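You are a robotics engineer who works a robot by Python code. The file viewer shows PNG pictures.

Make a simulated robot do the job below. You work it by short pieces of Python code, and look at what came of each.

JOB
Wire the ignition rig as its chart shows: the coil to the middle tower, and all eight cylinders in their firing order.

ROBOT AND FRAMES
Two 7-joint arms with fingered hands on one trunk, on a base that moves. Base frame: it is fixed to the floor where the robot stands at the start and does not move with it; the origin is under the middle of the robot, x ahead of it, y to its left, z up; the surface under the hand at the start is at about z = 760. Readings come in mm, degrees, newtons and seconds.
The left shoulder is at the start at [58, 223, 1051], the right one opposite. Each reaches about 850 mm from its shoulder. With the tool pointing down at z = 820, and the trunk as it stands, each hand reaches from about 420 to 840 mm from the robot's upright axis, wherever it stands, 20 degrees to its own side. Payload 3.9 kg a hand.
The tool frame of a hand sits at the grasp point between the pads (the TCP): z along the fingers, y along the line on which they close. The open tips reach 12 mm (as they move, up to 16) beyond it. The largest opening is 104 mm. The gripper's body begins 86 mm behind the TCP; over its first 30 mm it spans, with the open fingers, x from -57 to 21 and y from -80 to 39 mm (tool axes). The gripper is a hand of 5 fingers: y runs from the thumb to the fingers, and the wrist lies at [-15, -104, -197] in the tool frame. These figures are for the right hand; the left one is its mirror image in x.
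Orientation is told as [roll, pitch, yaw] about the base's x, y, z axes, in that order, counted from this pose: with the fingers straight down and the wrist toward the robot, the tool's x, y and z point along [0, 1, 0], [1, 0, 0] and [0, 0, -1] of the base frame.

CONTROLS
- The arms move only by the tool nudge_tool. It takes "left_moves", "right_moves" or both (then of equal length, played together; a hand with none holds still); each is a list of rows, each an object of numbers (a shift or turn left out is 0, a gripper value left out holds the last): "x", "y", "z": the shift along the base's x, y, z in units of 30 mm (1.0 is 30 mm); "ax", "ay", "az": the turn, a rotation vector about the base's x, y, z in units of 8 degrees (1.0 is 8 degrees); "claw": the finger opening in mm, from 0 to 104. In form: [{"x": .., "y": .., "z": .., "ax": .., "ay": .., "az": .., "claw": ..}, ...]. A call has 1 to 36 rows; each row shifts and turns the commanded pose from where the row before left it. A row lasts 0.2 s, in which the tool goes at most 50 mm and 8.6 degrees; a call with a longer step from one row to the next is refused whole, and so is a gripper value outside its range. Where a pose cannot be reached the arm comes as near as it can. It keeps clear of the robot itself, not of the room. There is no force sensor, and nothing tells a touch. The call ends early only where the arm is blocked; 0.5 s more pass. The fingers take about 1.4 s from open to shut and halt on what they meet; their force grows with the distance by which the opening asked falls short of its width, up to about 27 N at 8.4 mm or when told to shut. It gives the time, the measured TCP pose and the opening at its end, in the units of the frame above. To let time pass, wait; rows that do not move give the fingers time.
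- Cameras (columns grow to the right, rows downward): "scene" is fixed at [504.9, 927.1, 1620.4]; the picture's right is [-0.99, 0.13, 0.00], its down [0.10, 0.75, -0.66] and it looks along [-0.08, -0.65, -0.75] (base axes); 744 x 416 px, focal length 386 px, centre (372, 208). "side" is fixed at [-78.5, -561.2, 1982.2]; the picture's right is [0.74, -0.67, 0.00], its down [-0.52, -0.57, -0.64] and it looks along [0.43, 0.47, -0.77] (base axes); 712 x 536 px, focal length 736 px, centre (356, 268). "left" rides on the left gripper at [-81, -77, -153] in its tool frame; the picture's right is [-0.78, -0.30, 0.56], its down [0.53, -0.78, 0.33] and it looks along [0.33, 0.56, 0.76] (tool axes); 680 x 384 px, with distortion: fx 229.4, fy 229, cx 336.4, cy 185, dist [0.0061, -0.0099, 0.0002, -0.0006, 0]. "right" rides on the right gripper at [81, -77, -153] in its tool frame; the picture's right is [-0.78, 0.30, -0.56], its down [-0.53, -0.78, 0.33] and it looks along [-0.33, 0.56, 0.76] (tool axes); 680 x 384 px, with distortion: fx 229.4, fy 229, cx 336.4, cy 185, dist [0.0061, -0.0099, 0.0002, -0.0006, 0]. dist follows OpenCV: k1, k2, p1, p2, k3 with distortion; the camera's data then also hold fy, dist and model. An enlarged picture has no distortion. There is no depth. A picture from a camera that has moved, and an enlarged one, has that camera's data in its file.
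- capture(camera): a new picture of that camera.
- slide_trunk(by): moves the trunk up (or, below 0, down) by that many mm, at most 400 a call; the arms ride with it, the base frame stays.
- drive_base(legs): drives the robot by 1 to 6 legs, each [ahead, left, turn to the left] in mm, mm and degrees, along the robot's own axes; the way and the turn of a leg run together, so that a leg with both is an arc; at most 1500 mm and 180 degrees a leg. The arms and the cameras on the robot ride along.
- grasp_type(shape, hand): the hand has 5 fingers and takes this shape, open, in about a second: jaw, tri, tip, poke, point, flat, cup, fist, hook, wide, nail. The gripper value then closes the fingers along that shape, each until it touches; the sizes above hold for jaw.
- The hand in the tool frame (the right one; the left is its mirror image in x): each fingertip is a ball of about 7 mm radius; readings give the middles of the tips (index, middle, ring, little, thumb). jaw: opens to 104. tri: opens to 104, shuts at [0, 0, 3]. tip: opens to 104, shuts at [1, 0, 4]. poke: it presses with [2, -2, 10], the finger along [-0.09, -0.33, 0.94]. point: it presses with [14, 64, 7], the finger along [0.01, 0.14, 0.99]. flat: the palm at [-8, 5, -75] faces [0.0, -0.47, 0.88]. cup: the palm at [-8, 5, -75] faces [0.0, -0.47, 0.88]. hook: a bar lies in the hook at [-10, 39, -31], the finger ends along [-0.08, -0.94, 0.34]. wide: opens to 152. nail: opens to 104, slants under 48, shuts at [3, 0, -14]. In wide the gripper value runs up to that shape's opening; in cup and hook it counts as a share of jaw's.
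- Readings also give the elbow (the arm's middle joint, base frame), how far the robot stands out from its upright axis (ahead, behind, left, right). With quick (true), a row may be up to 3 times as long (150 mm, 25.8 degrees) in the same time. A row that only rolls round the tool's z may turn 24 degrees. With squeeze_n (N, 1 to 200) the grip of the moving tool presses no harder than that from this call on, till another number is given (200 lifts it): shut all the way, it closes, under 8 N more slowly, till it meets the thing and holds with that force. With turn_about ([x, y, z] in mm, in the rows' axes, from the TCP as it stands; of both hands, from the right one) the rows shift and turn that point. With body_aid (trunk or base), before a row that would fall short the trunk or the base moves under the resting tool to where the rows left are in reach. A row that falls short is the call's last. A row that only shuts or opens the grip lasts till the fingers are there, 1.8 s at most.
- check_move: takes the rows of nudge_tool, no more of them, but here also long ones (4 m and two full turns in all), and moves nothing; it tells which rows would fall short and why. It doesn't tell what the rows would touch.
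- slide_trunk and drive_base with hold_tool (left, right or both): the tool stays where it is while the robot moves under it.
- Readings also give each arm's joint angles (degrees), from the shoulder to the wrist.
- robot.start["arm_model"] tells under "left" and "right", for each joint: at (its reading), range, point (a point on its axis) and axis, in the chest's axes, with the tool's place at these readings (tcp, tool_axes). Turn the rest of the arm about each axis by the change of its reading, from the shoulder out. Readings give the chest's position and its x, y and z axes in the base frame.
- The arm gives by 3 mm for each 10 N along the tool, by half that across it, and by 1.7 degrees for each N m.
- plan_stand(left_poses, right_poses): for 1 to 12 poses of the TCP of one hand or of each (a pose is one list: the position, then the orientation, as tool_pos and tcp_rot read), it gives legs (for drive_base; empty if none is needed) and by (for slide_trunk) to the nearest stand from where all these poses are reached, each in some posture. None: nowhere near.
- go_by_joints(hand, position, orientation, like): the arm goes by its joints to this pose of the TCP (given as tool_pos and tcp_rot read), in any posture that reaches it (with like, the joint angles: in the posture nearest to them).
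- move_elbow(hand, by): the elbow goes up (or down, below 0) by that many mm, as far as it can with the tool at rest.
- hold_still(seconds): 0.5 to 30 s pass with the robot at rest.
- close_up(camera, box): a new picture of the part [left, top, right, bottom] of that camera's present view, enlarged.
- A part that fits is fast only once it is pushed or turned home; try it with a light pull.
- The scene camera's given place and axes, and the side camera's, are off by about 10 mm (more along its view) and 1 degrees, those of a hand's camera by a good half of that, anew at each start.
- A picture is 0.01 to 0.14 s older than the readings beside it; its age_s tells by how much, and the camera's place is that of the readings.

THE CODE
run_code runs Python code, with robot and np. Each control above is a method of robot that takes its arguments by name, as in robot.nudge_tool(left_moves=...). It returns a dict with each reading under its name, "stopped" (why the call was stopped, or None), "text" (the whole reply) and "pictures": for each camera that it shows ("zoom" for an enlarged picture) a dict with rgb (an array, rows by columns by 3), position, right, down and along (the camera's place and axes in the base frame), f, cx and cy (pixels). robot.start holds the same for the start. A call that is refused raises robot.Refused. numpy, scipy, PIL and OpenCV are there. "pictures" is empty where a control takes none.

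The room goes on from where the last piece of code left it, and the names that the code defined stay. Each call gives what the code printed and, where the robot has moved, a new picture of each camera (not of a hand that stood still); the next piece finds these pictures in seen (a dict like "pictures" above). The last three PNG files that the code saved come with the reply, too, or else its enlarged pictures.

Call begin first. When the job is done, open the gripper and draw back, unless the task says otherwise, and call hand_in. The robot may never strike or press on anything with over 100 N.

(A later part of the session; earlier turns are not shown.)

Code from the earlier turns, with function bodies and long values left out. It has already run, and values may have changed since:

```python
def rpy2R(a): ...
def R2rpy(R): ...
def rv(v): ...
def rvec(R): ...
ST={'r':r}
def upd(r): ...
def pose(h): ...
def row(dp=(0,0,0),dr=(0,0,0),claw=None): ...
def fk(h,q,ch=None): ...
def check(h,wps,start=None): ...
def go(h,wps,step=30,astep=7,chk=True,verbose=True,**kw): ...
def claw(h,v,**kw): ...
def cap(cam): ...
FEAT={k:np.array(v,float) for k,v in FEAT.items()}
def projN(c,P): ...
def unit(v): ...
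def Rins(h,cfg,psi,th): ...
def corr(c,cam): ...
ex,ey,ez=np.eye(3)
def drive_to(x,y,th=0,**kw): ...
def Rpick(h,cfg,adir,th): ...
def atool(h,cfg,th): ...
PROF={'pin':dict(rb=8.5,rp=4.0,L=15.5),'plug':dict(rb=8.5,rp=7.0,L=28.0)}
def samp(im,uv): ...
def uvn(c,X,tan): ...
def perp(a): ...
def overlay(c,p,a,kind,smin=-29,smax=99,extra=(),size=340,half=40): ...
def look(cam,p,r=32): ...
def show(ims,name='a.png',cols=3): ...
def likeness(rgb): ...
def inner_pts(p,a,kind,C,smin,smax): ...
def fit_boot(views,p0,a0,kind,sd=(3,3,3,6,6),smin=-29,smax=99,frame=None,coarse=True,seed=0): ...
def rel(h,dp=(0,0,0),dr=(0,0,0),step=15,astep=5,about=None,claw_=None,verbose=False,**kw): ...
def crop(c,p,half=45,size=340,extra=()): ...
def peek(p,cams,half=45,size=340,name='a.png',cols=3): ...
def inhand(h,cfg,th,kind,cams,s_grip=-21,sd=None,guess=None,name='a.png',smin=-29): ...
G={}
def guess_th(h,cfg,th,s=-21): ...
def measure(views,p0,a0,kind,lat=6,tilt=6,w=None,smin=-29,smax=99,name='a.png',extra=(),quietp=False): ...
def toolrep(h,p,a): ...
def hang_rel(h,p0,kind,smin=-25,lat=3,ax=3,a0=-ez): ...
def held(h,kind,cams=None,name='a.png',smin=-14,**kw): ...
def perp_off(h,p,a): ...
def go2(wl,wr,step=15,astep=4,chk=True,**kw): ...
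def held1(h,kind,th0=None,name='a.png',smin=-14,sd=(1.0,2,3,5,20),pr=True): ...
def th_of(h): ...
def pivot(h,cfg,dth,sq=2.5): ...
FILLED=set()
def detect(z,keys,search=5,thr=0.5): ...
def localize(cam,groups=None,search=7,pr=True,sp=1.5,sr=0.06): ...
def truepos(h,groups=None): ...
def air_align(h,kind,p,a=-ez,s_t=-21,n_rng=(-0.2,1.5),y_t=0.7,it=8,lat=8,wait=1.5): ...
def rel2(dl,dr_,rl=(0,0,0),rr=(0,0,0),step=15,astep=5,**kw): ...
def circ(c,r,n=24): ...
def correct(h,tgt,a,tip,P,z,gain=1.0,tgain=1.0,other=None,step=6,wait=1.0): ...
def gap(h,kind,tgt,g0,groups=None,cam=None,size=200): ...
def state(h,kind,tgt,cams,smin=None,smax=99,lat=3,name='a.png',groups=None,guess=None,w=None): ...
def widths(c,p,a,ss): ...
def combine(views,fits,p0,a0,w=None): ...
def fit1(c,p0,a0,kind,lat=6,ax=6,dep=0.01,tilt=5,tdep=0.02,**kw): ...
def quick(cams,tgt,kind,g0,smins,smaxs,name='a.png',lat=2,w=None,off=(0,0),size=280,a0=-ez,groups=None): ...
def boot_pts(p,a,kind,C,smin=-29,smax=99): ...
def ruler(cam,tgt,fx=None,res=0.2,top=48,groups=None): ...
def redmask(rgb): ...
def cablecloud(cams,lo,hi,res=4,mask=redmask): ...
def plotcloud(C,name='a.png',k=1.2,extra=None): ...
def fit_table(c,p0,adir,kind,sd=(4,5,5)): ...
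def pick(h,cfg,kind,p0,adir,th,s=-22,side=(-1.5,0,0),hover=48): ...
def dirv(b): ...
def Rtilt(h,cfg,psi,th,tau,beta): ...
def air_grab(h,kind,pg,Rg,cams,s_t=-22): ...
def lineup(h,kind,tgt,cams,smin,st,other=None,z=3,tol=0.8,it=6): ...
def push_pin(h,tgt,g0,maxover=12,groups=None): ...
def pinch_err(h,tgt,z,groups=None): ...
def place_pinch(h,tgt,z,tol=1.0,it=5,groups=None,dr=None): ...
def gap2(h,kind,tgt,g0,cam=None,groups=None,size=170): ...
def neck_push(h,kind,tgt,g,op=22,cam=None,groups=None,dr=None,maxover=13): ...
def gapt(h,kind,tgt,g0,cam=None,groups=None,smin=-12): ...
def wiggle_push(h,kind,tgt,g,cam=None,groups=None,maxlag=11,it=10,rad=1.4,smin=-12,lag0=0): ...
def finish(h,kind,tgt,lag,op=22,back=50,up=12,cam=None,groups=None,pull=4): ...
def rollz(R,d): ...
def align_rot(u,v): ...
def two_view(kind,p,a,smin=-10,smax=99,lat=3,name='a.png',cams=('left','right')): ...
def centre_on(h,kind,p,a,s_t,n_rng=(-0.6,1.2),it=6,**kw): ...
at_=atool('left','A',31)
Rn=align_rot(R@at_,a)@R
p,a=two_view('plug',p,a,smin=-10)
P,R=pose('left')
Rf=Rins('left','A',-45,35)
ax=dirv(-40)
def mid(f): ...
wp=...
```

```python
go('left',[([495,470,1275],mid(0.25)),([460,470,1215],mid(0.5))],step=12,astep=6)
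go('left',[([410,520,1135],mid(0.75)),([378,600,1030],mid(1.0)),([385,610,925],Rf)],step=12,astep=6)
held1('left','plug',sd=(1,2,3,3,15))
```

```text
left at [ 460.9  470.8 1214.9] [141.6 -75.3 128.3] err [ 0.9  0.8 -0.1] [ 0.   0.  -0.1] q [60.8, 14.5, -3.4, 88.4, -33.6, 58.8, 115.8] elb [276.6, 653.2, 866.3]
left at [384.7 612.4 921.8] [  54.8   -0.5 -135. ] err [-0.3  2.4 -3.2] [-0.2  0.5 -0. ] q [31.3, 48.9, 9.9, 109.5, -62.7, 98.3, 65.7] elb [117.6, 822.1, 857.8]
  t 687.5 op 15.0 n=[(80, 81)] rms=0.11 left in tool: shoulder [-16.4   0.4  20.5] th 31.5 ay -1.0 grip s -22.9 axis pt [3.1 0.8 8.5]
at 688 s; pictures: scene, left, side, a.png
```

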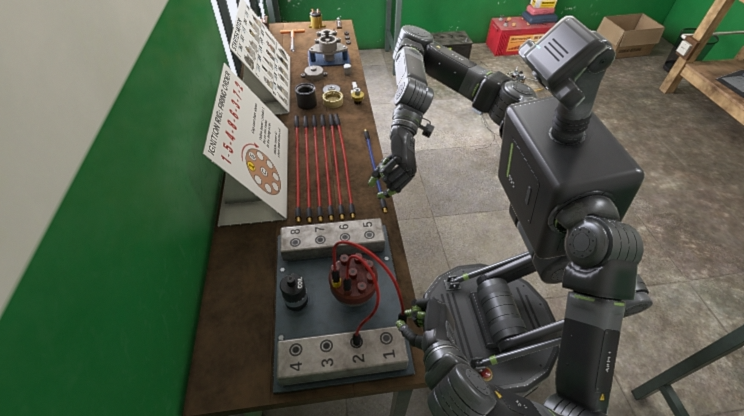

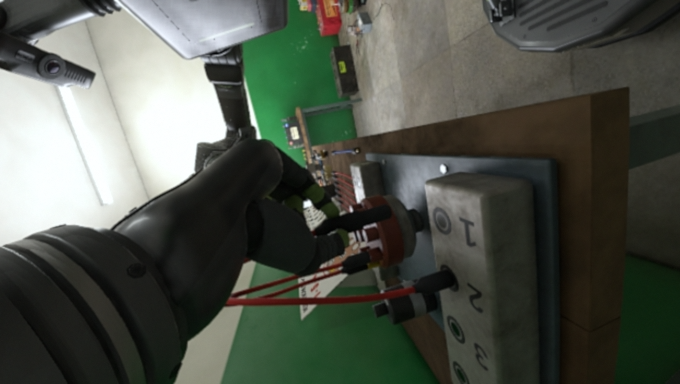

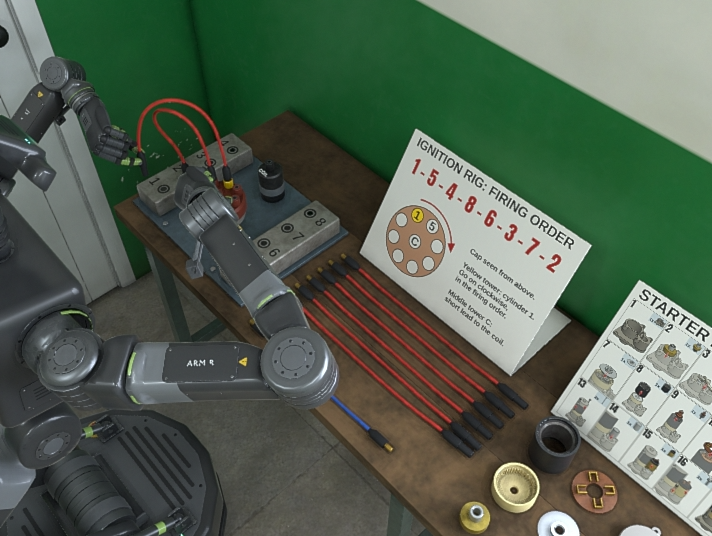

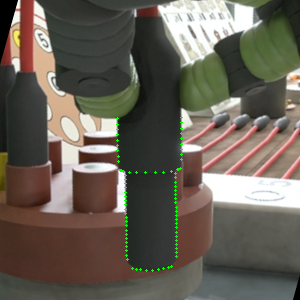

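```python
cams=['left','right','side'];sm=[-12,-4,-4]
p,a,tip,P=state('left','plug','w1',cams,smin=sm)
correct('left','w1',a,tip,P,14,step=10)
st=state('left','plug','w1',cams,smin=sm)
```

```text
boot [387.6 608.3 898.3] axis% [ -3.    1.9 -99.9] miss [(0.0, -0.1), (0.1, 0.2), (-0.4, -0.4)] ang [0.0, 0.1, -0.4] ['n=[(78, 79)] rms=0.14', 'n=[(67, 67)] rms=0.08', 'n=[(57, 63)] rms=0.14']
  tip-hole [-28.18, 7.48, 55.95] shoulder-hole [-27.3, 6.9, 83.6] tilt [-1.7, 1.1] | th 33.3 ay -0.2 s -22.5 axpt [ 1.7 -0.5  6.1] op 15.0 holes [3, 14, 99]
boot [415.3 601.8 857.5] axis% [   2.3   -1.  -100. ] miss [(0.0, 0.1), (0.1, -0.1), (-0.2, -0.3)] ang [-0.0, -0.0, -0.0] ['n=[(77, 79)] rms=0.15', 'n=[(66, 67)] rms=0.08', 'n=[(51, 63)] rms=0.13']
  tip-hole [0.99, 0.1, 15.24] shoulder-hole [0.4, 0.4, 42.9] tilt [1.3, -0.6] | th 34.5 ay -0.3 s -21.8 axpt [ 1.7 -1.2  6. ] op 15.0 holes [2, 14, 99]
at 690 s; pictures: scene, left, side, a.png
```

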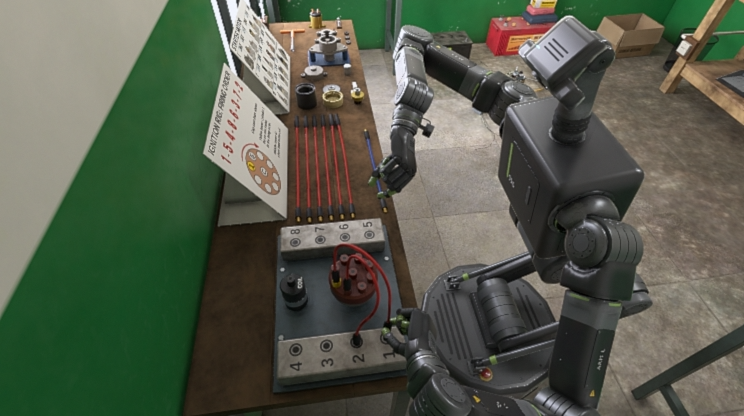

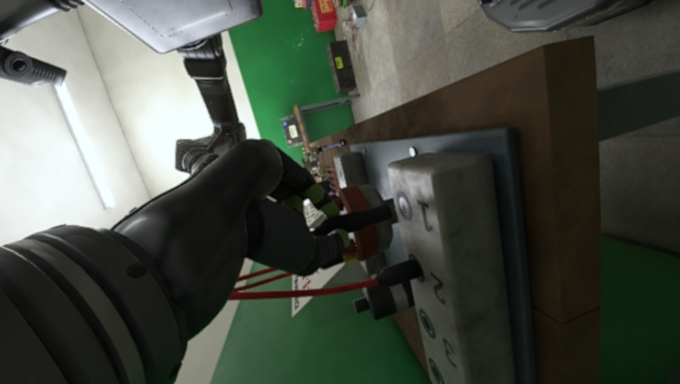

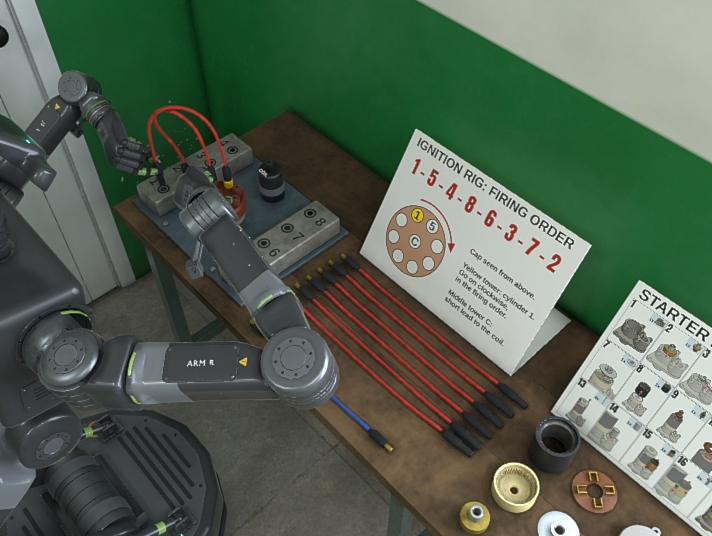

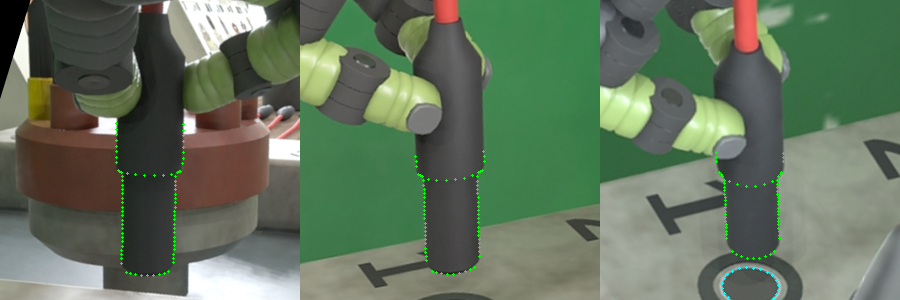

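```python
def gapm(h,kind,tgt,g0,cams,groups=None,smin=-12):
    out=[gapt(h,kind,tgt,g0,c,groups,smin if c==h else -8) for c in cams];N=[];b=[]
    for c,o in zip(cams,out):
        cp=corr(cap(c),c)['position'];e2=unit(np.cross(ez,FEAT[tgt]-cp));N.append(e2[:2]);b.append(o[1]@e2)
    N=np.array(N);t=np.linalg.solve(N.T@N+0.1*np.eye(2),N.T@np.array(b))
    return out[0][0],unit([t[0],t[1],-1]),out[0][2],out[0][3],out[0][4]+' gaps '+str([round(float(o[0]),1) for o in out])
def wiggle_push(h,kind,tgt,g,cams=None,groups=None,maxlag=11,it=10,rad=1.4,smin=-12,lag0=0):
    cams=cams or [h];z0=pose(h)[0][2];cmd=-lag0;ims=[];corrsum=np.zeros(3);a=-ez;g_prev=g;stall=0;g00=g
    for i in range(it):
        lag=(pose(h)[0][2]-z0)-cmd;dz=float(np.clip(maxlag-lag,0,5))
        dl=np.array([a[0],a[1],0])*35;dl=dl*min(1,1.5/(np.linalg.norm(dl)+1e-9))
        if np.linalg.norm(corrsum+dl)>5: dl*=0
        corrsum+=dl
        if stall:
            ph=i*0.8;pts=[np.zeros(3)]+[rad*np.array([np.cos(ph+k*np.pi/3),np.sin(ph+k*np.pi/3),0]) for k in range(6)]+[np.zeros(3)]
            rows=[row(pts[k+1]-pts[k]+(dl-dz*ez)/7) for k in range(7)]
        else: rows=[row((dl-dz*ez)/3)]*3
        zp=pose(h)[0][2];r=upd(robot.nudge_tool(**{h+'_moves':rows}));cmd-=dz
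        g,a,e,im,info=gapm(h,kind,tgt,max(g-0.8*max(0,zp-pose(h)[0][2]),0.3),cams,groups,smin);ims.append(im);lag=(pose(h)[0][2]-z0)-cmd
        slip=(z0-pose(h)[0][2])-(g00-g)
        print(f"  gap {g:.2f} tilt {np.degrees(a[:2]).round(1).tolist()} lag {lag:.1f} slip {slip:.1f} wig {stall} {info}")
        if g<0.8 or r.get('stopped') or slip>8: break
        stall=int(g_prev-g<2 and lag>4);g_prev=g
    show(ims,cols=10);return g,lag
def enter(h,kind,tgt,st,cams,depth,groups=None):
    g0=(st[0]-FEAT[tgt])[2];L=PROF[kind]['L'];rel(h,[0,0,-(g0-L+depth)],step=2)
    g,a,e,im,info=gapm(h,kind,tgt,L-depth+1,cams,groups);print(f'  entered: gap {g:.1f} lat {e[:2]} tilt {np.degrees(a[:2])}',info)
    if g>L-1.8: show([im]);raise RuntimeError('did not enter')
    return g
st=lineup('left','plug','w1',cams,sm,st,z=4.5,tol=0.9)
g=enter('left','plug','w1',st,['left','right'],7)
g,lag=wiggle_push('left','plug','w1',g,['left','right'],it=12)
```

```text
boot [414.1 601.5 845.9] axis% [ -0.7  -5.2 -99.9] miss [(-0.0, -0.1), (0.0, 0.1), (-0.1, 0.1)] ang [-0.0, -0.0, 0.1] ['n=[(74, 79)] rms=0.16', 'n=[(67, 67)] rms=0.13', 'n=[(55, 63)] rms=0.11']
  tip-hole [-1.03, -1.39, 3.63] shoulder-hole [-0.8, 0.1, 31.3] tilt [-0.4, -3.0] | th 34.9 ay 2.8 s -24.1 axpt [ 0.9 -1.5  4.9] op 14.2 holes [2, 14, 99]
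boot [414.6 599.9 847.3] axis% [   2.2    0.5 -100. ] miss [(0.0, 0.1), (0.1, -0.1), (-0.1, -0.1)] ang [-0.0, -0.0, 0.1] ['n=[(75, 79)] rms=0.13', 'n=[(66, 67)] rms=0.12', 'n=[(56, 63)] rms=0.11']
  tip-hole [0.24, -1.41, 4.96] shoulder-hole [-0.4, -1.5, 32.7] tilt [1.2, 0.3] | th 35.3 ay 1.7 s -21.7 axpt [ 1.7 -1.   5.9] op 14.2 holes [2, 14, 99]
boot [414.5 601.5 846.9] axis% [   2.3    0.1 -100. ] miss [(-0.0, -0.1), (0.0, 0.1), (-0.2, 0.2)] ang [-0.0, -0.0, 0.1] ['n=[(74, 79)] rms=0.18', 'n=[(63, 67)] rms=0.11', 'n=[(53, 63)] rms=0.12']
  tip-hole [0.14, 0.14, 4.56] shoulder-hole [-0.5, 0.1, 32.3] tilt [1.3, 0.1] | th 35.5 ay 1.8 s -23.8 axpt [ 0.9 -1.6  4.8] op 14.2 holes [2, 14, 99]
  entered: gap 21.4 lat [-0.2 -0.1] tilt [1.  0.9] n=[(52, 54)] rms=0.14 holes 1 gaps [21.4, 20.9]
  gap 17.94 tilt [1.7, 0.7] lag 1.9 slip -0.4 wig 0 n=[(46, 48)] rms=0.12 holes 2 gaps [17.9, 16.6]
  gap 13.14 tilt [0.7, 1.0] lag 0.8 slip 0.9 wig 0 n=[(36, 38)] rms=0.12 holes 2 gaps [13.1, 12.2]
  gap 10.70 tilt [0.4, 0.6] lag 2.6 slip 1.6 wig 0 n=[(32, 34)] rms=0.09 holes 1 gaps [10.7, 10.3]
  gap 9.37 tilt [1.3, -0.2] lag 6.4 slip 1.5 wig 0 n=[(32, 34)] rms=0.10 holes 2 gaps [9.4, 5.1]
  gap 3.45 tilt [0.1, 0.3] lag 6.1 slip 0.5 wig 1 n=[(27, 28)] rms=0.16 holes 1 gaps [3.4, 2.7]
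  gap -1.39 tilt [0.5, -1.0] lag 7.1 slip -0.4 wig 0 n=[(28, 28)] rms=0.23 holes 1 gaps [-1.4, -3.3]
at 704 s; pictures: scene, left, side, a.png
```

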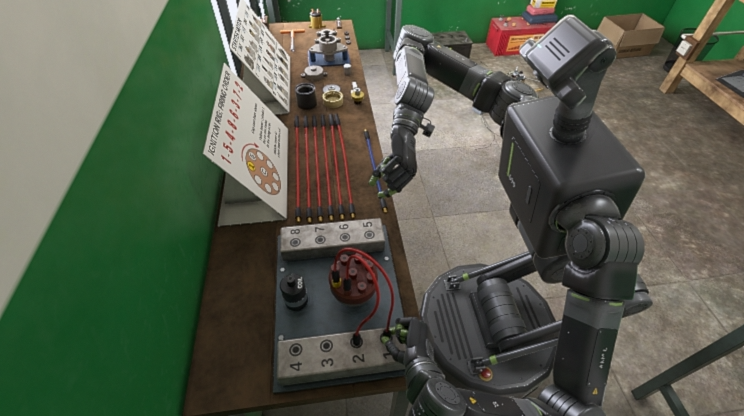

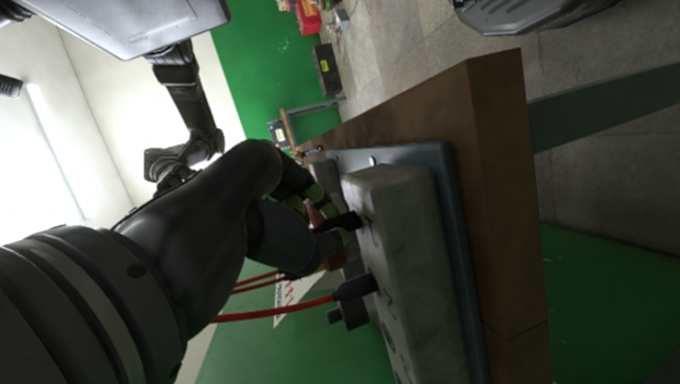

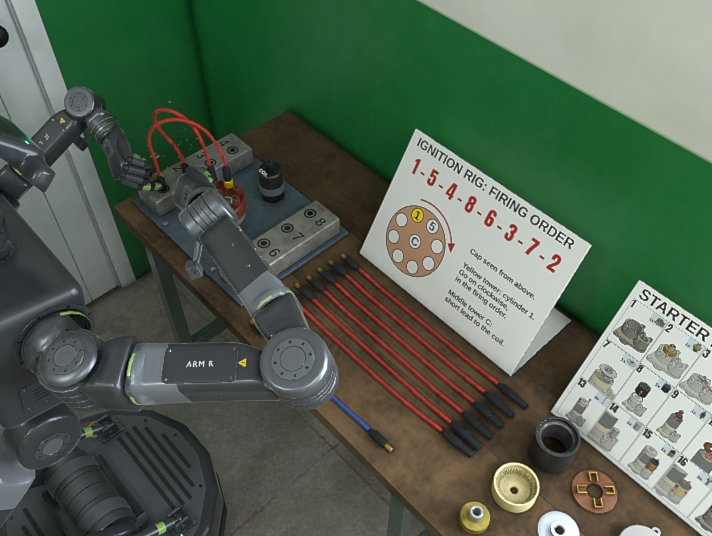

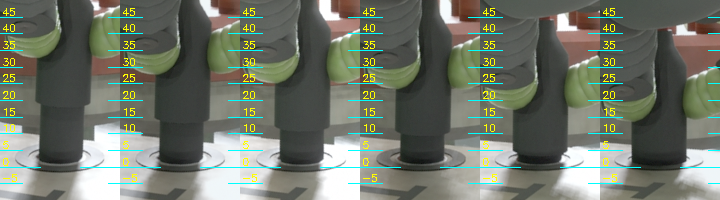

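```python
def topz(cam,tgt,groups=None,fx=None):
    """height of the rubber/cable junction over the hole's mouth"""
    if fx is None: fx=localize(cam,groups,pr=False)[0] if cam in('left','right') else (lambda z:z)
    c=fx(look(cam,FEAT[tgt]+[0,0,35],30));e1=unit((c['position']-FEAT[tgt])*[1,1,0]);e2=np.cross(ez,e1)
    zs=np.arange(25,65,0.1);A,B=np.meshgrid(np.arange(-1.5,1.6,0.5),zs)
    im=samp(np.ascontiguousarray(c['rgb']),projN(c,FEAT[tgt]+3.3*e1+A[...,None]*e2+B[...,None]*ez)).astype(float).mean(1)
    col=(im.max(1)-im.min(1))/(im.mean(1)+10);ok=(col>0.6)&((im.argmax(1)==0)|(im.argmax(1)==2))
    return round(float(zs[np.argmax(ok)]),1) if ok.any() else None
def finish(h,kind,tgt,lag,op=22,back=50,up=12,cam=None,groups=None,pull=4):
    cam=cam or h;ims=[];rel(h,[0,0,-2]);z0=pose(h)[0][2];ims.append(ruler(cam,tgt,groups=groups,res=0.25,top=55));print('  pressed top',topz(cam,tgt,groups),pose(h)[0])
    rel(h,[0,0,lag+2+pull],step=3);ims.append(ruler(cam,tgt,groups=groups,res=0.25,top=55));t=topz(cam,tgt,groups);print('  pulled top',t,pose(h)[0])
    if pose(h)[0][2]-z0>6.5: show(ims);raise RuntimeError('may have come out')
    rel(h,[0,0,-pull],step=2);claw(h,op)
    P,R=pose(h);hd=unit([R[0,2],R[1,2],0]);rel(h,-14*hd+[0,0,3],step=7);FILLED.add(tgt)
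    ims.append(ruler(cam,tgt,groups=groups,res=0.25,top=55));print('  free top',topz(cam,tgt,groups))
    rel(h,-(back-14)*hd+[0,0,up],step=10);show(ims,cols=6);return ims
ims=finish('left','plug','w1',lag,op=25)
ims+=[ruler('right',k,res=0.25,top=55) for k in['w1','w2','t1','t2']];print({k:topz('right',k) for k in['w1','w2','t1','t2']});show(ims,cols=7)
```

```text
pressed top None [411.3 605.9 836.8]
  pulled top 42.3 [411.2 606.3 839.4]
  free top 40.9
{'w1': 41.0, 'w2': 40.9, 't1': 41.5, 't2': 41.1}
at 711 s; pictures: scene, left, side, a.png
```

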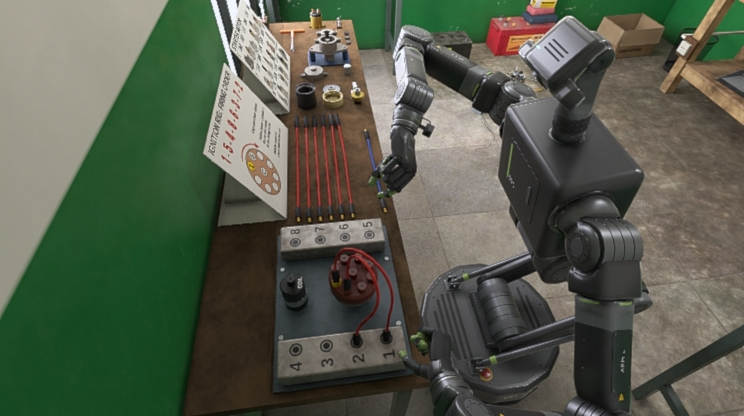

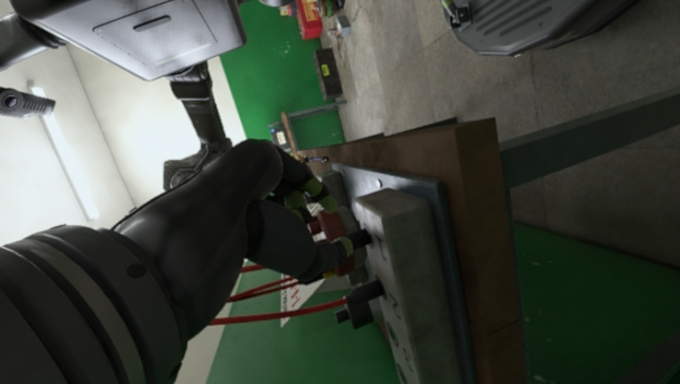

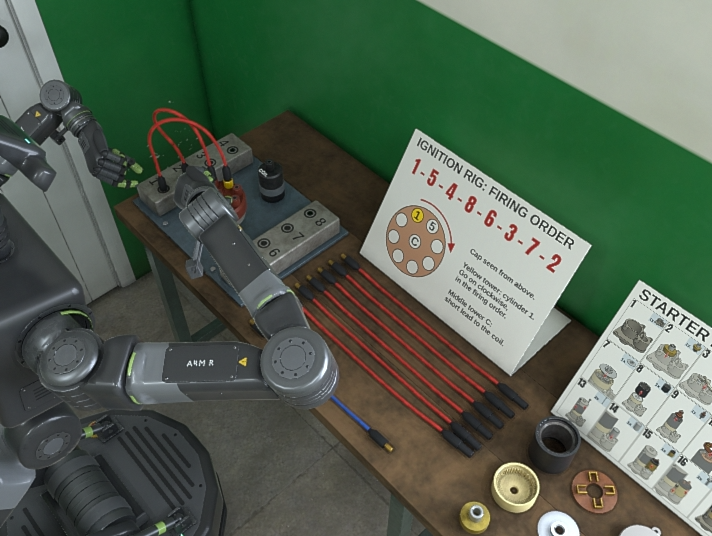

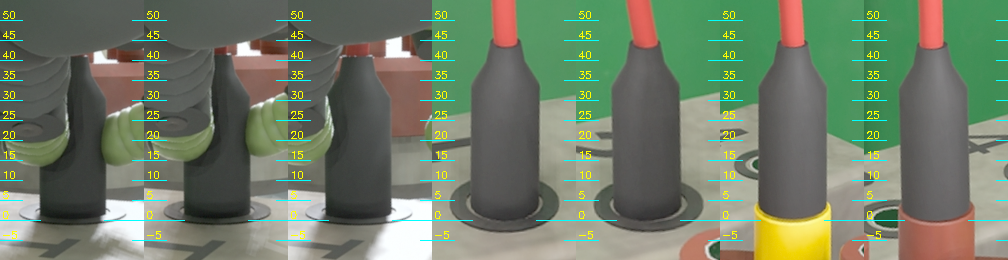

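```python
go('left',[([340,690,900],None),([340,700,1080],None),([380,660,1160],Rins('left','A',-10,50))],step=30)
go('right',[([400,150,1060],Rins('right','A',0,55)),([420,80,1080],rpy2R([20,0,0]))],step=30)
drive_to(-60,-220)
P,R=pose('left')
r=upd(robot.go_by_joints(hand='left',position=[400,40,1120],orientation=[-30,0,0],like=[135,70,-100,110,100,-60,50]))
print(r['left_tool_pos'],r['left_joint angles'],r['left_elbow'])
```

```text
left at [ 379.3  660.7 1158.4] [ 39.8   0.1 -99.6] err [-0.7  0.7 -1.6] [0.1 0.2 0.4] q [20.0, 119.7, 16.3, 100.8, -20.6, 67.8, 83.8] elb [7.9, 856.1, 1215.3]
right at [ 421.    77.7 1080.9] [20.2  0.2 -0.2] err [ 1.  -2.3  0.9] [ 0.2  0.2 -0.2] q [132.3, 71.7, -85.9, 110.6, 100.2, -79.1, 49.8] elb [119.8, -176.7, 1112.9]
base [-59.6, -210.0, -0.9] L [365.1, 93.3, 1158.1] R [400.3, -487.6, 1082.1] out [510.0, 426.0, 580.0, 595.0] t 722.9
Traceback (most recent call last):
  File "code99", line 6, in <module>
    r=upd(robot.go_by_joints(hand='left',position=[400,40,1120],orientation=[-30,0,0],like=[135,70,-100,110,100,-60,50]))
          ~~~~~~~~~~~~~~~~~~^^^^^^^^^^^^^^^^^^^^^^^^^^^^^^^^^^^^^^^^^^^^^^^^^^^^^^^^^^^^^^^^^^^^^^^^^^^^^^^^^^^^^^^^^^^^
Refused: it found no way there; nothing moved
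at 723 s; pictures: scene, right, left, side
```

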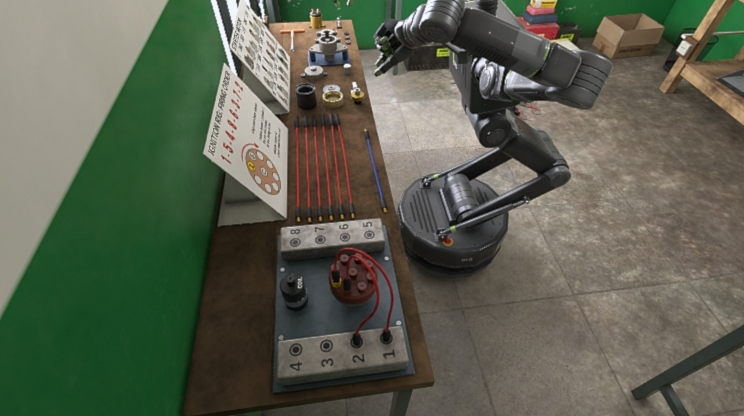

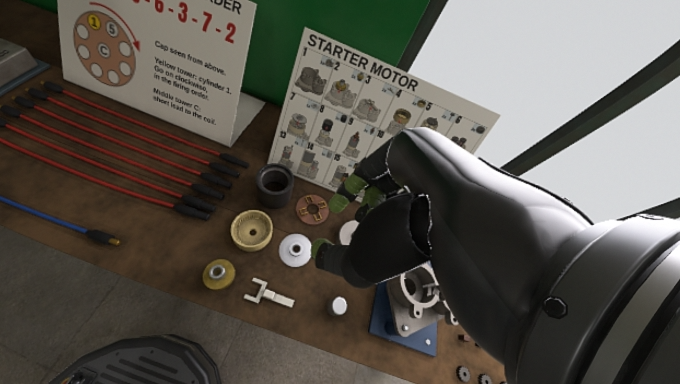

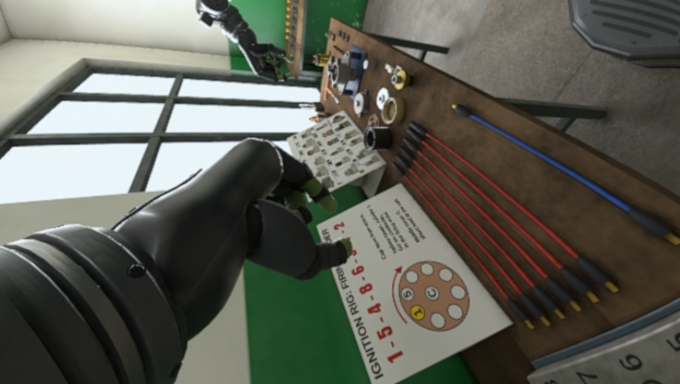

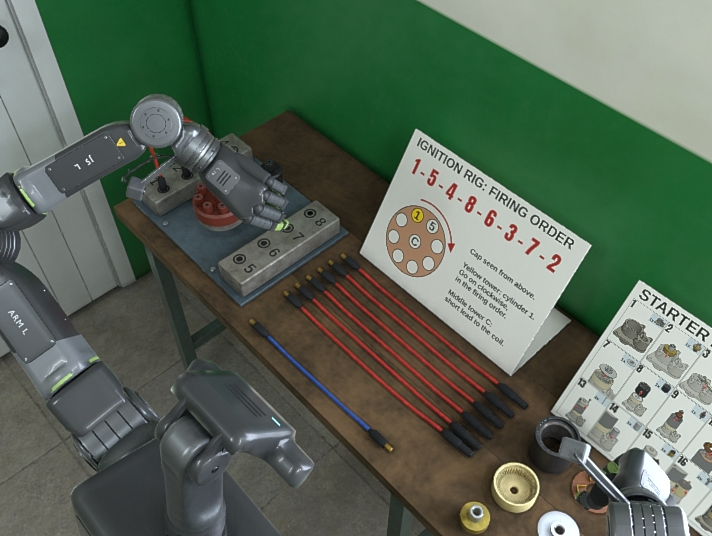

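```python
import inspect
print({k:v for k,v in ST['r'].items() if k not in('pictures','text')})
from PIL import Image
a=robot.capture(camera='scene')['pictures']['scene']['rgb'];b=robot.capture(camera='side')['pictures']['side']['rgb']
Image.fromarray(a).resize((1116,624)).save('a.png');Image.fromarray(b).resize((1068,804)).save('b.png')
print(robot.start['arm_model']['left'])
```

```text
{'stopped': None, 'time': 722.9, 'left_tool_pos': [365.1, 93.3, 1158.1], 'left_tcp_rot': [39.9, 0.1, -100.1], 'left_opening': 26.6, 'left_shape': 'tip', 'left_fingertips': [[-1.3, 20.3, 3.9], [9.1, -3.9, -47.1], [25.1, -7.2, -54.8], [36.0, -9.4, -62.4], [-0.2, -20.5, 2.2]], 'left_joint angles': [20.4, 120.1, 15.9, 100.6, -20.0, 67.9, 83.3], 'left_elbow': [-8.1, 294.1, 1218.2], 'right_tool_pos': [400.3, -487.6, 1082.1], 'right_tcp_rot': [20.4, 0.1, -0.5], 'right_opening': 27.5, 'right_shape': 'tip', 'right_fingertips': [[-0.1, 20.2, 3.5], [-9.2, -2.9, -46.9], [-25.2, -6.8, -56.2], [-36.3, -8.1, -61.9], [0.2, -20.6, 2.9]], 'right_joint angles': [132.1, 71.9, -85.8, 110.6, 100.3, -78.8, 49.8], 'right_elbow': [93.8, -743.2, 1112.9], 'trunk travel left (down, up)': [-171.0, 220.0], 'robot x, y, heading': [-59.6, -210.0, -0.9], 'stands out': [510.0, 426.0, 580.0, 595.0], 'chest position': [-38.7, -210.4, 1051.7], 'chest axes': [[0.9849, -0.0119, -0.1728], [0.0119, 0.9999, -0.0012], [0.1728, -0.0008, 0.9849]]}
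{'at': [111.75, 53.94, -47.79, 112.73, 84.3, -115.2, 52.18], 'range': [[-66.0, 170.0], [-23.0, 147.0], [-147.0, 147.0], [2.0, 144.0], [-164.0, 164.0], [-115.0, 115.0], [-172.0, 172.0]], 'point': [[38.4, 153.1, 0.5], [38.4, 222.6, 0.5], [92.1, 302.0, 22.1], [223.5, 478.7, 89.3], [242.8, 421.0, 167.2], [257.5, 274.1, 310.3], [297.5, 274.1, 272.5]], 'axis': [[0.0001, -1.0, -0.0004], [-0.3719, -0.0004, 0.9283], [-0.5464, -0.8083, -0.2193], [0.7796, -0.3952, -0.4857], [-0.0711, 0.7148, -0.6957], [-0.5417, -0.6133, -0.5747], [-0.7275, -0.0003, 0.6861]], 'slides': [False, False, False, False, False, False, False], 'tcp': [393.6, 259.1, 133.4], 'tool_axes': [[-0.0004, 1.0, 0.0001], [0.9858, 0.0004, 0.1681], [0.1681, 0.0001, -0.9858]]}
at 723 s; pictures: a.png, b.png
```

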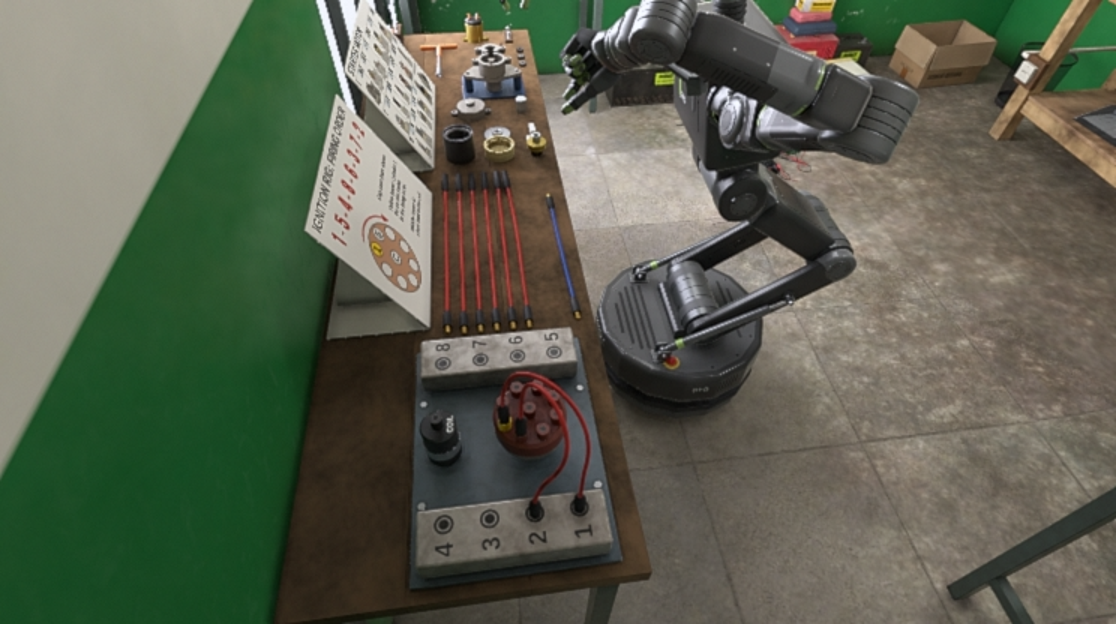

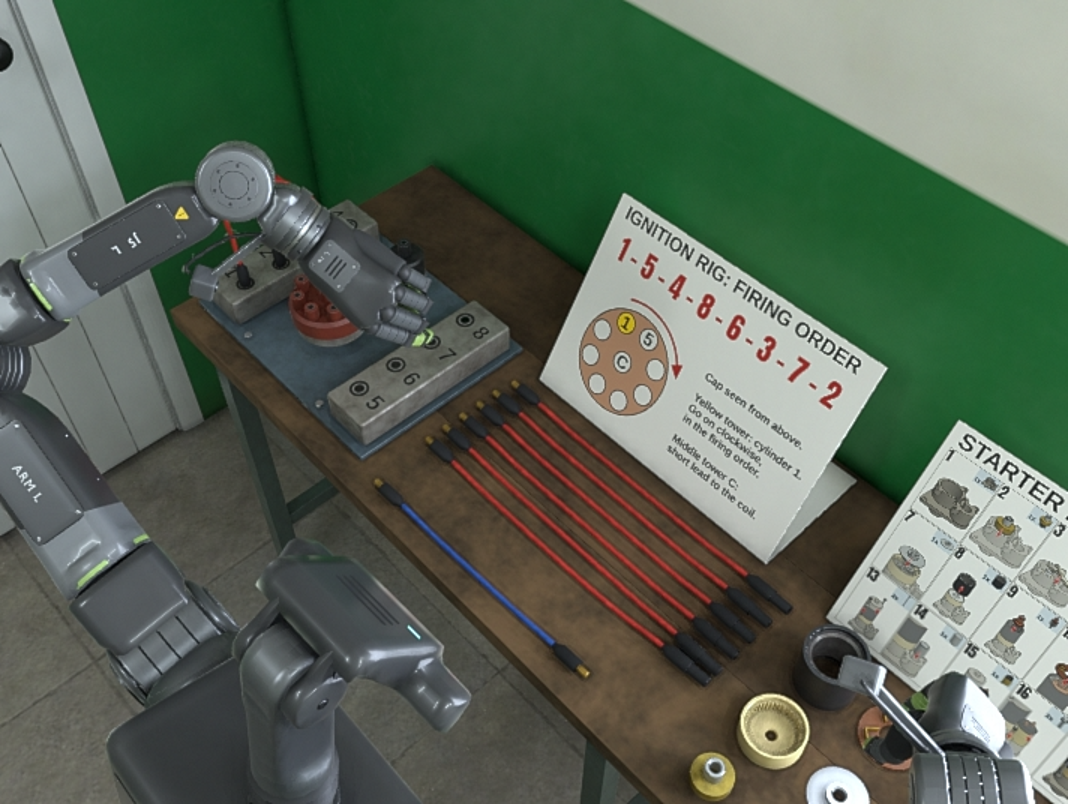

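```python
q0=np.array(ST['r']['left_joint angles'])
for q1 in [np.array([135,70,-100,110,100,-60,50.]),np.array([111.75, 53.94, -47.79, 112.73, 84.3, -115.2, 52.18])]:
    print('to',q1)
    for t in np.linspace(0,1,9):
        q=q0+(q1-q0)*t;P,R,pts,axs=fk('left',q)
        print(round(t,2),q.round(),P.round(),np.round(R2rpy(R)),'elb',pts[3].round(),'wr',pts[5].round())
Rp=Rpick('left','A',-90,35);print(Rp,R2rpy(Rp))
print(check('left',[([453,-234,900],Rp),([453,-234,772],Rp)]))
```

```text
to [ 135.   70. -100.  110.  100.  -60.   50.]
0.0 [ 20. 120.  16. 101. -20.  68.  83.] [ 362.   94. 1159.] [  40.    0. -100.] elb [  -7.  293. 1215.] wr [ 267.  217. 1320.]
0.12 [ 35. 114.   1. 102.  -5.  52.  79.] [ 379.  105. 1216.] [ 54. -24. -96.] elb [ -32.  312. 1174.] wr [ 244.  267. 1291.]
0.25 [ 49. 108. -13. 103.  10.  36.  75.] [ 398.  143. 1263.] [ 63. -49. -93.] elb [ -39.  326. 1131.] wr [ 236.  297. 1254.]
0.38 [ 63. 101. -28. 104.  25.  20.  71.] [ 426.  189. 1280.] [ 58. -72. -81.] elb [ -28.  335. 1092.] wr [ 246.  306. 1218.]
0.5 [ 78.  95. -42. 105.  40.   4.  67.] [ 465.  212. 1260.] [-26. -78.   6.] elb [  -3.  339. 1065.] wr [ 268.  293. 1192.]
0.62 [ 92.  89. -57. 106.  55. -12.  62.] [ 504.  193. 1214.] [-49. -60.  27.] elb [  31.  339. 1053.] wr [ 295.  264. 1181.]
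0.75 [106.  83. -71. 108.  70. -28.  58.] [ 523.  136. 1158.] [-45. -42.  20.] elb [  66.  333. 1059.] wr [ 319.  222. 1184.]
0.88 [121.  76. -86. 109.  85. -44.  54.] [ 505.   69. 1101.] [-37. -23.   8.] elb [  96.  324. 1081.] wr [ 334.  176. 1197.]
1.0 [ 135.   70. -100.  110.  100.  -60.   50.] [ 450.   23. 1054.] [-27.  -4.  -2.] elb [ 114.  312. 1117.] wr [ 338.  131. 1215.]
to [ 111.8   53.9  -47.8  112.7   84.3 -115.2   52.2]
0.0 [ 20. 120.  16. 101. -20.  68.  83.] [ 362.   94. 1159.] [  40.    0. -100.] elb [  -7.  293. 1215.] wr [ 267.  217. 1320.]
0.12 [ 32. 112.   8. 102.  -7.  45.  79.] [ 393.   98. 1246.] [ 61. -26. -96.] elb [ -23.  315. 1168.] wr [ 244.  256. 1299.]
0.25 [ 43. 104.  -0. 104.   6.  22.  76.] [ 413.  149. 1321.] [ 77. -52. -96.] elb [ -20.  331. 1120.] wr [ 236.  277. 1274.]
0.38 [ 55.  95.  -8. 105.  19.  -1.  72.] [ 434.  214. 1345.] [ 80. -78. -89.] elb [   0.  338. 1078.] wr [ 241.  280. 1253.]
0.5 [ 66.  87. -16. 107.  32. -24.  68.] [ 467.  248. 1316.] [-52. -76.  47.] elb [  35.  338. 1048.] wr [ 257.  264. 1242.]
0.62 [ 77.  79. -24. 108.  45. -47.  64.] [ 498.  225. 1258.] [-47. -54.  42.] elb [  79.  331. 1035.] wr [ 274.  231. 1244.]
0.75 [ 89.  70. -32. 110.  58. -69.  60.] [ 499.  154. 1195.] [-35. -35.  28.] elb [ 126.  316. 1039.] wr [ 287.  184. 1260.]
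0.88 [100.  62. -40. 111.  71. -92.  56.] [ 454.   79. 1143.] [-19. -17.  12.] elb [ 169.  294. 1062.] wr [ 287.  126. 1285.]
1.0 [ 112.   54.  -48.  113.   84. -115.   52.] [ 375.   44. 1115.] [-0.  0. -1.] elb [ 203.  266. 1100.] wr [ 272.   60. 1312.]
[[-0.   1.   0. ]
 [ 0.8  0.  -0.6]
 [-0.6  0.  -0.8]] [-35.   0.   0.]
(False, 'left hand would fall short: row 2, 3, 4 (row 2: joint 2, 7 at its end (1 is at the shoulder); short by 11.0 mm and 3.0 degrees; another posture of the arm reaches the last pose; with body_aid the robot looks for a place from which the rows are in reach)\nleft fingertips at the last pose, as now bent (base frame): [[472.0, -237.0, 769.0], [448.0, -199.0, 805.0], [445.0, -182.0, 803.0], [443.0, -169.0, 802.0], [432.0, -235.0, 770.0]]')
at 723 s; pictures: scene, side
```

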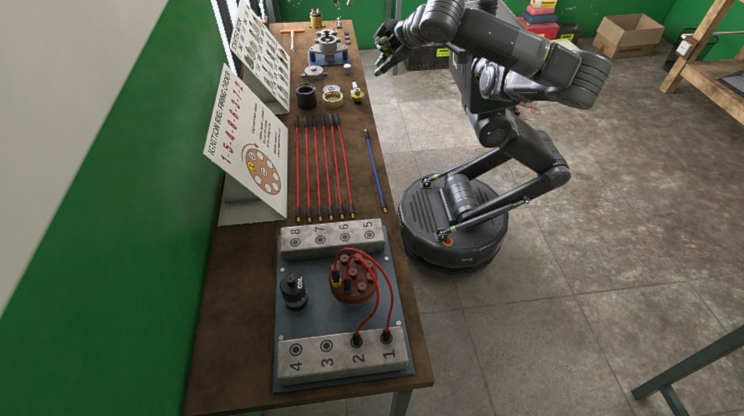

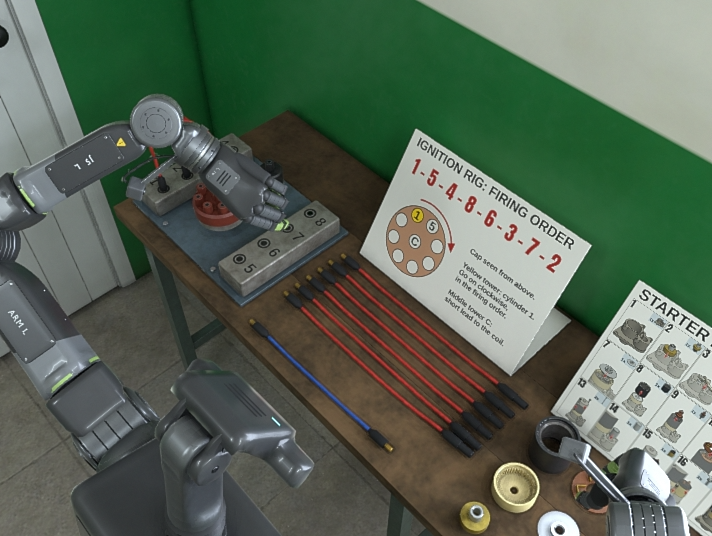

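```python
def joints_to(h,q1,n=4):
    q0=np.array(ST['r'][h+'_joint angles']);q1=np.asarray(q1,float)
    for t in np.linspace(0,1,n+1)[1:]:
        q=q0+(q1-q0)*t;P,R,_,_=fk(h,q)
        try:
            r=upd(robot.go_by_joints(hand=h,position=[float(v) for v in P],orientation=[float(v) for v in R2rpy(R)],like=[float(v) for v in q]))
            print(round(t,2),r[h+'_tool_pos'],r[h+'_tcp_rot'],r[h+'_joint angles'],r[h+'_elbow'],r['time'])
        except robot.Refused as e: print(round(t,2),'refused',str(e)[:200])
joints_to('left',[135,70,-100,110,100,-60,50],3)
print(check('left',[([453,-234,900],Rp),([453,-234,772],Rp)]))
```

```text
0.33 refused it found no way there; nothing moved
0.67 [515.0, 175.8, 1194.9] [-48.6, -54.1, 25.7] [11.9, 136.5, -16.9, 106.9, 113.6, 33.9, 45.8] [15.2, 240.9, 1279.0] 726.5
1.0 [449.4, 20.1, 1055.3] [-27.5, -3.9, -2.0] [132.9, 70.2, -97.2, 110.4, 99.3, -61.1, 50.8] [114.2, 308.2, 1115.7] 731.7
(True, 'every row is in reach\nleft fingertips at the last pose, as now bent (base frame): [[473.0, -236.0, 770.0], [449.0, -199.0, 806.0], [446.0, -181.0, 803.0], [444.0, -168.0, 803.0], [433.0, -235.0, 770.0]]')
at 732 s; pictures: scene, left, side
```

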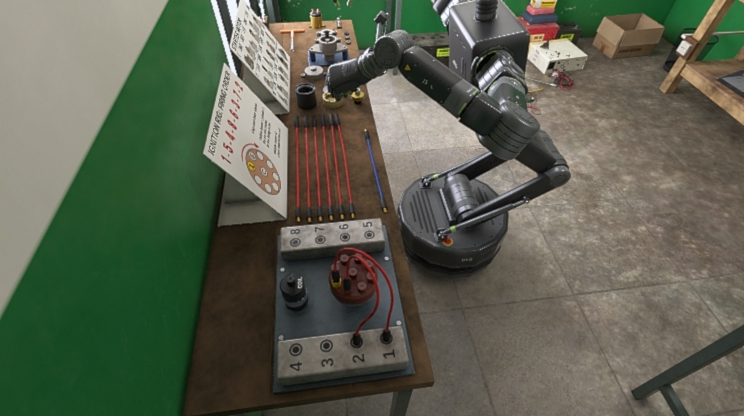

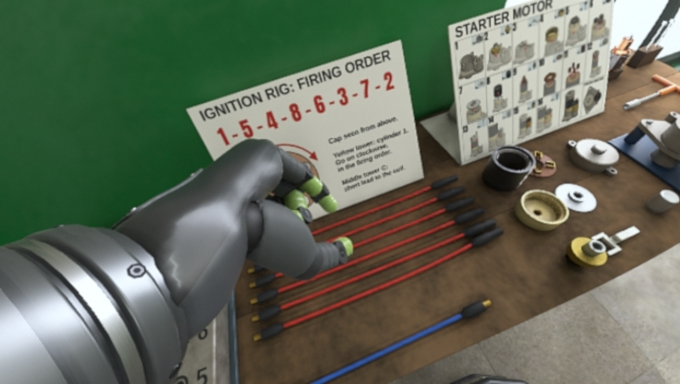

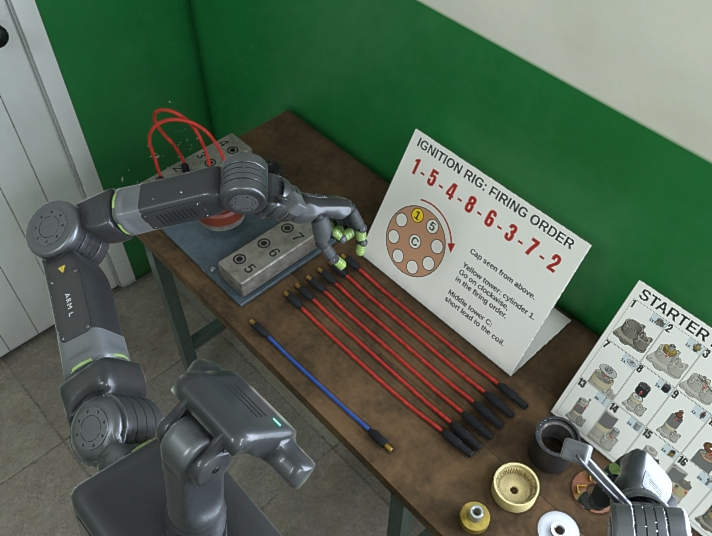

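```python
print(ST['r']['left_opening'],ST['r']['left_shape'])
Rp=Rpick('left','A',-90,35)
go('left',[([453,-234,920],Rp),([450,-234,830],Rp)],step=25);claw('left',21.5);upd(robot.hold_still(seconds=0.5))
ims=[]
for x in (453,479):
    p0=np.array([x,-256,768.5]);c=look('left',p0,40);p,a,info=fit_table(c,p0,-90,'plug');ims.append(overlay(c,p,a,'plug',half=45,size=400));print(p,a*100,info)
show(ims)
print(PROF)
```

```text
26.6 tip
left at [ 450.6 -232.7  831.8] [-34.7   0.   -0.1] err [0.6 1.3 1.8] [ 0.3 -0.  -0.1] q [103.9, 35.2, -106.3, 116.4, 40.2, -47.1, 117.4] elb [284.3, 178.1, 1057.2]
[ 458.8 -255.7  768.6] [  4.8 -99.9   0.4] n=[(81, 101)] rms=0.10 x=[-5.   0.  -0.3 -2.7  0.2]
[ 479.8 -256.1  768.6] [  -0.4 -100.     0.5] n=[(97, 101)] rms=0.09 x=[-0.9  0.   0.1  0.3  0.3]
{'pin': {'rb': 8.75, 'rp': 4.05, 'L': 15.3}, 'plug': {'rb': 8.75, 'rp': 6.95, 'L': 28.0}}
at 737 s; pictures: scene, left, side, a.png
```

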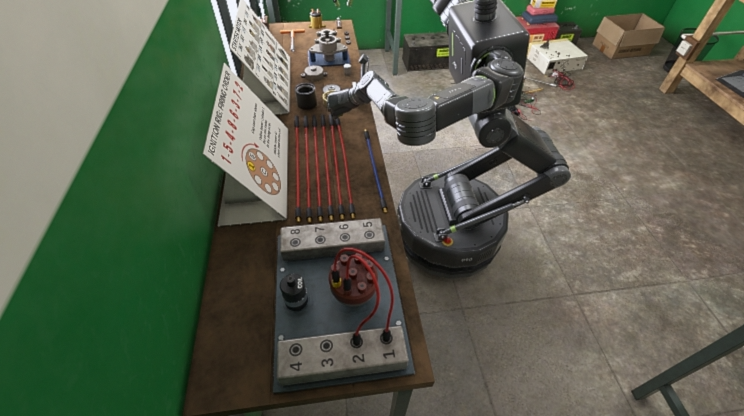

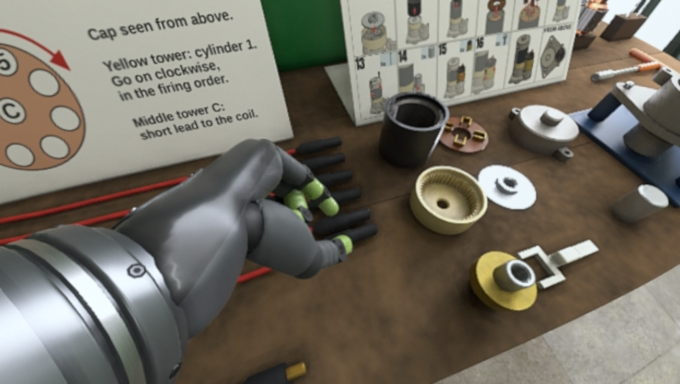

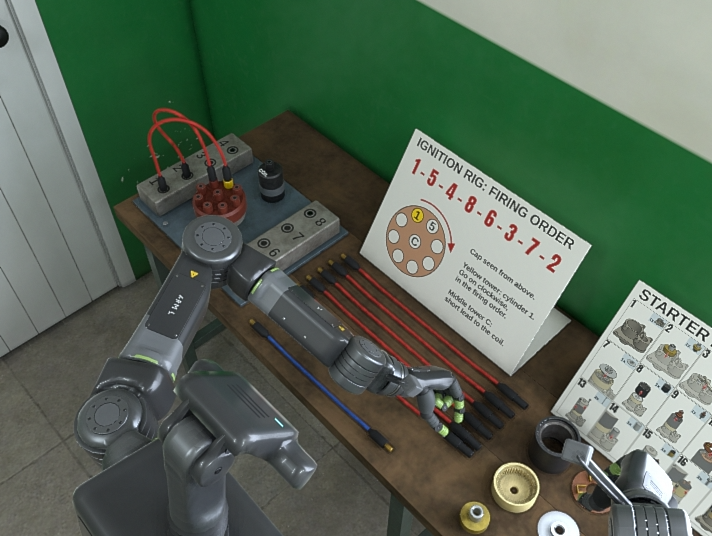

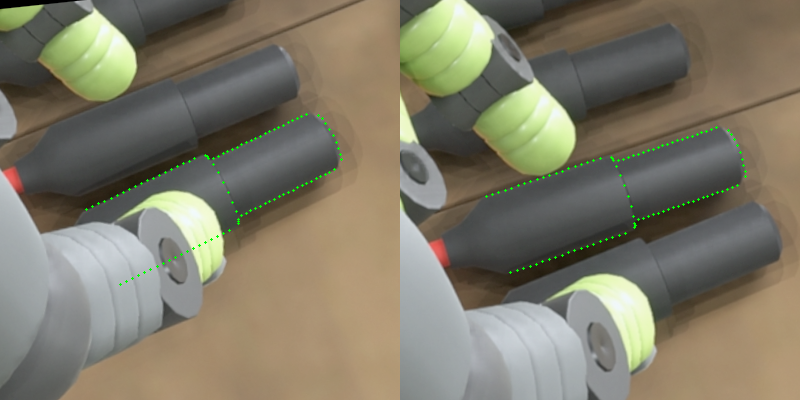

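```python
pick('left','A','plug',[458.5,-256],-88,35,side=(-6.5,0,0))
```

```text
boot [ 458.4 -256.3  768.6] [  5.1 -99.9   0.5] n=[(83, 101)] rms=0.07 x=[ 0.4  0.   0.3 -0.9  0.3]
 z err 7.6
 z err 8.4
 z err 8.1
closed 17.4
  t 749.8 op 15.6 n=[(78, 81)] rms=0.08 left in tool: shoulder [-20.4   3.8  16.3] th 38.9 ay 0.3 grip s -24.0 axis pt [-1.8  3.6  1.3]
at 750 s; pictures: scene, left, side, a.png
```

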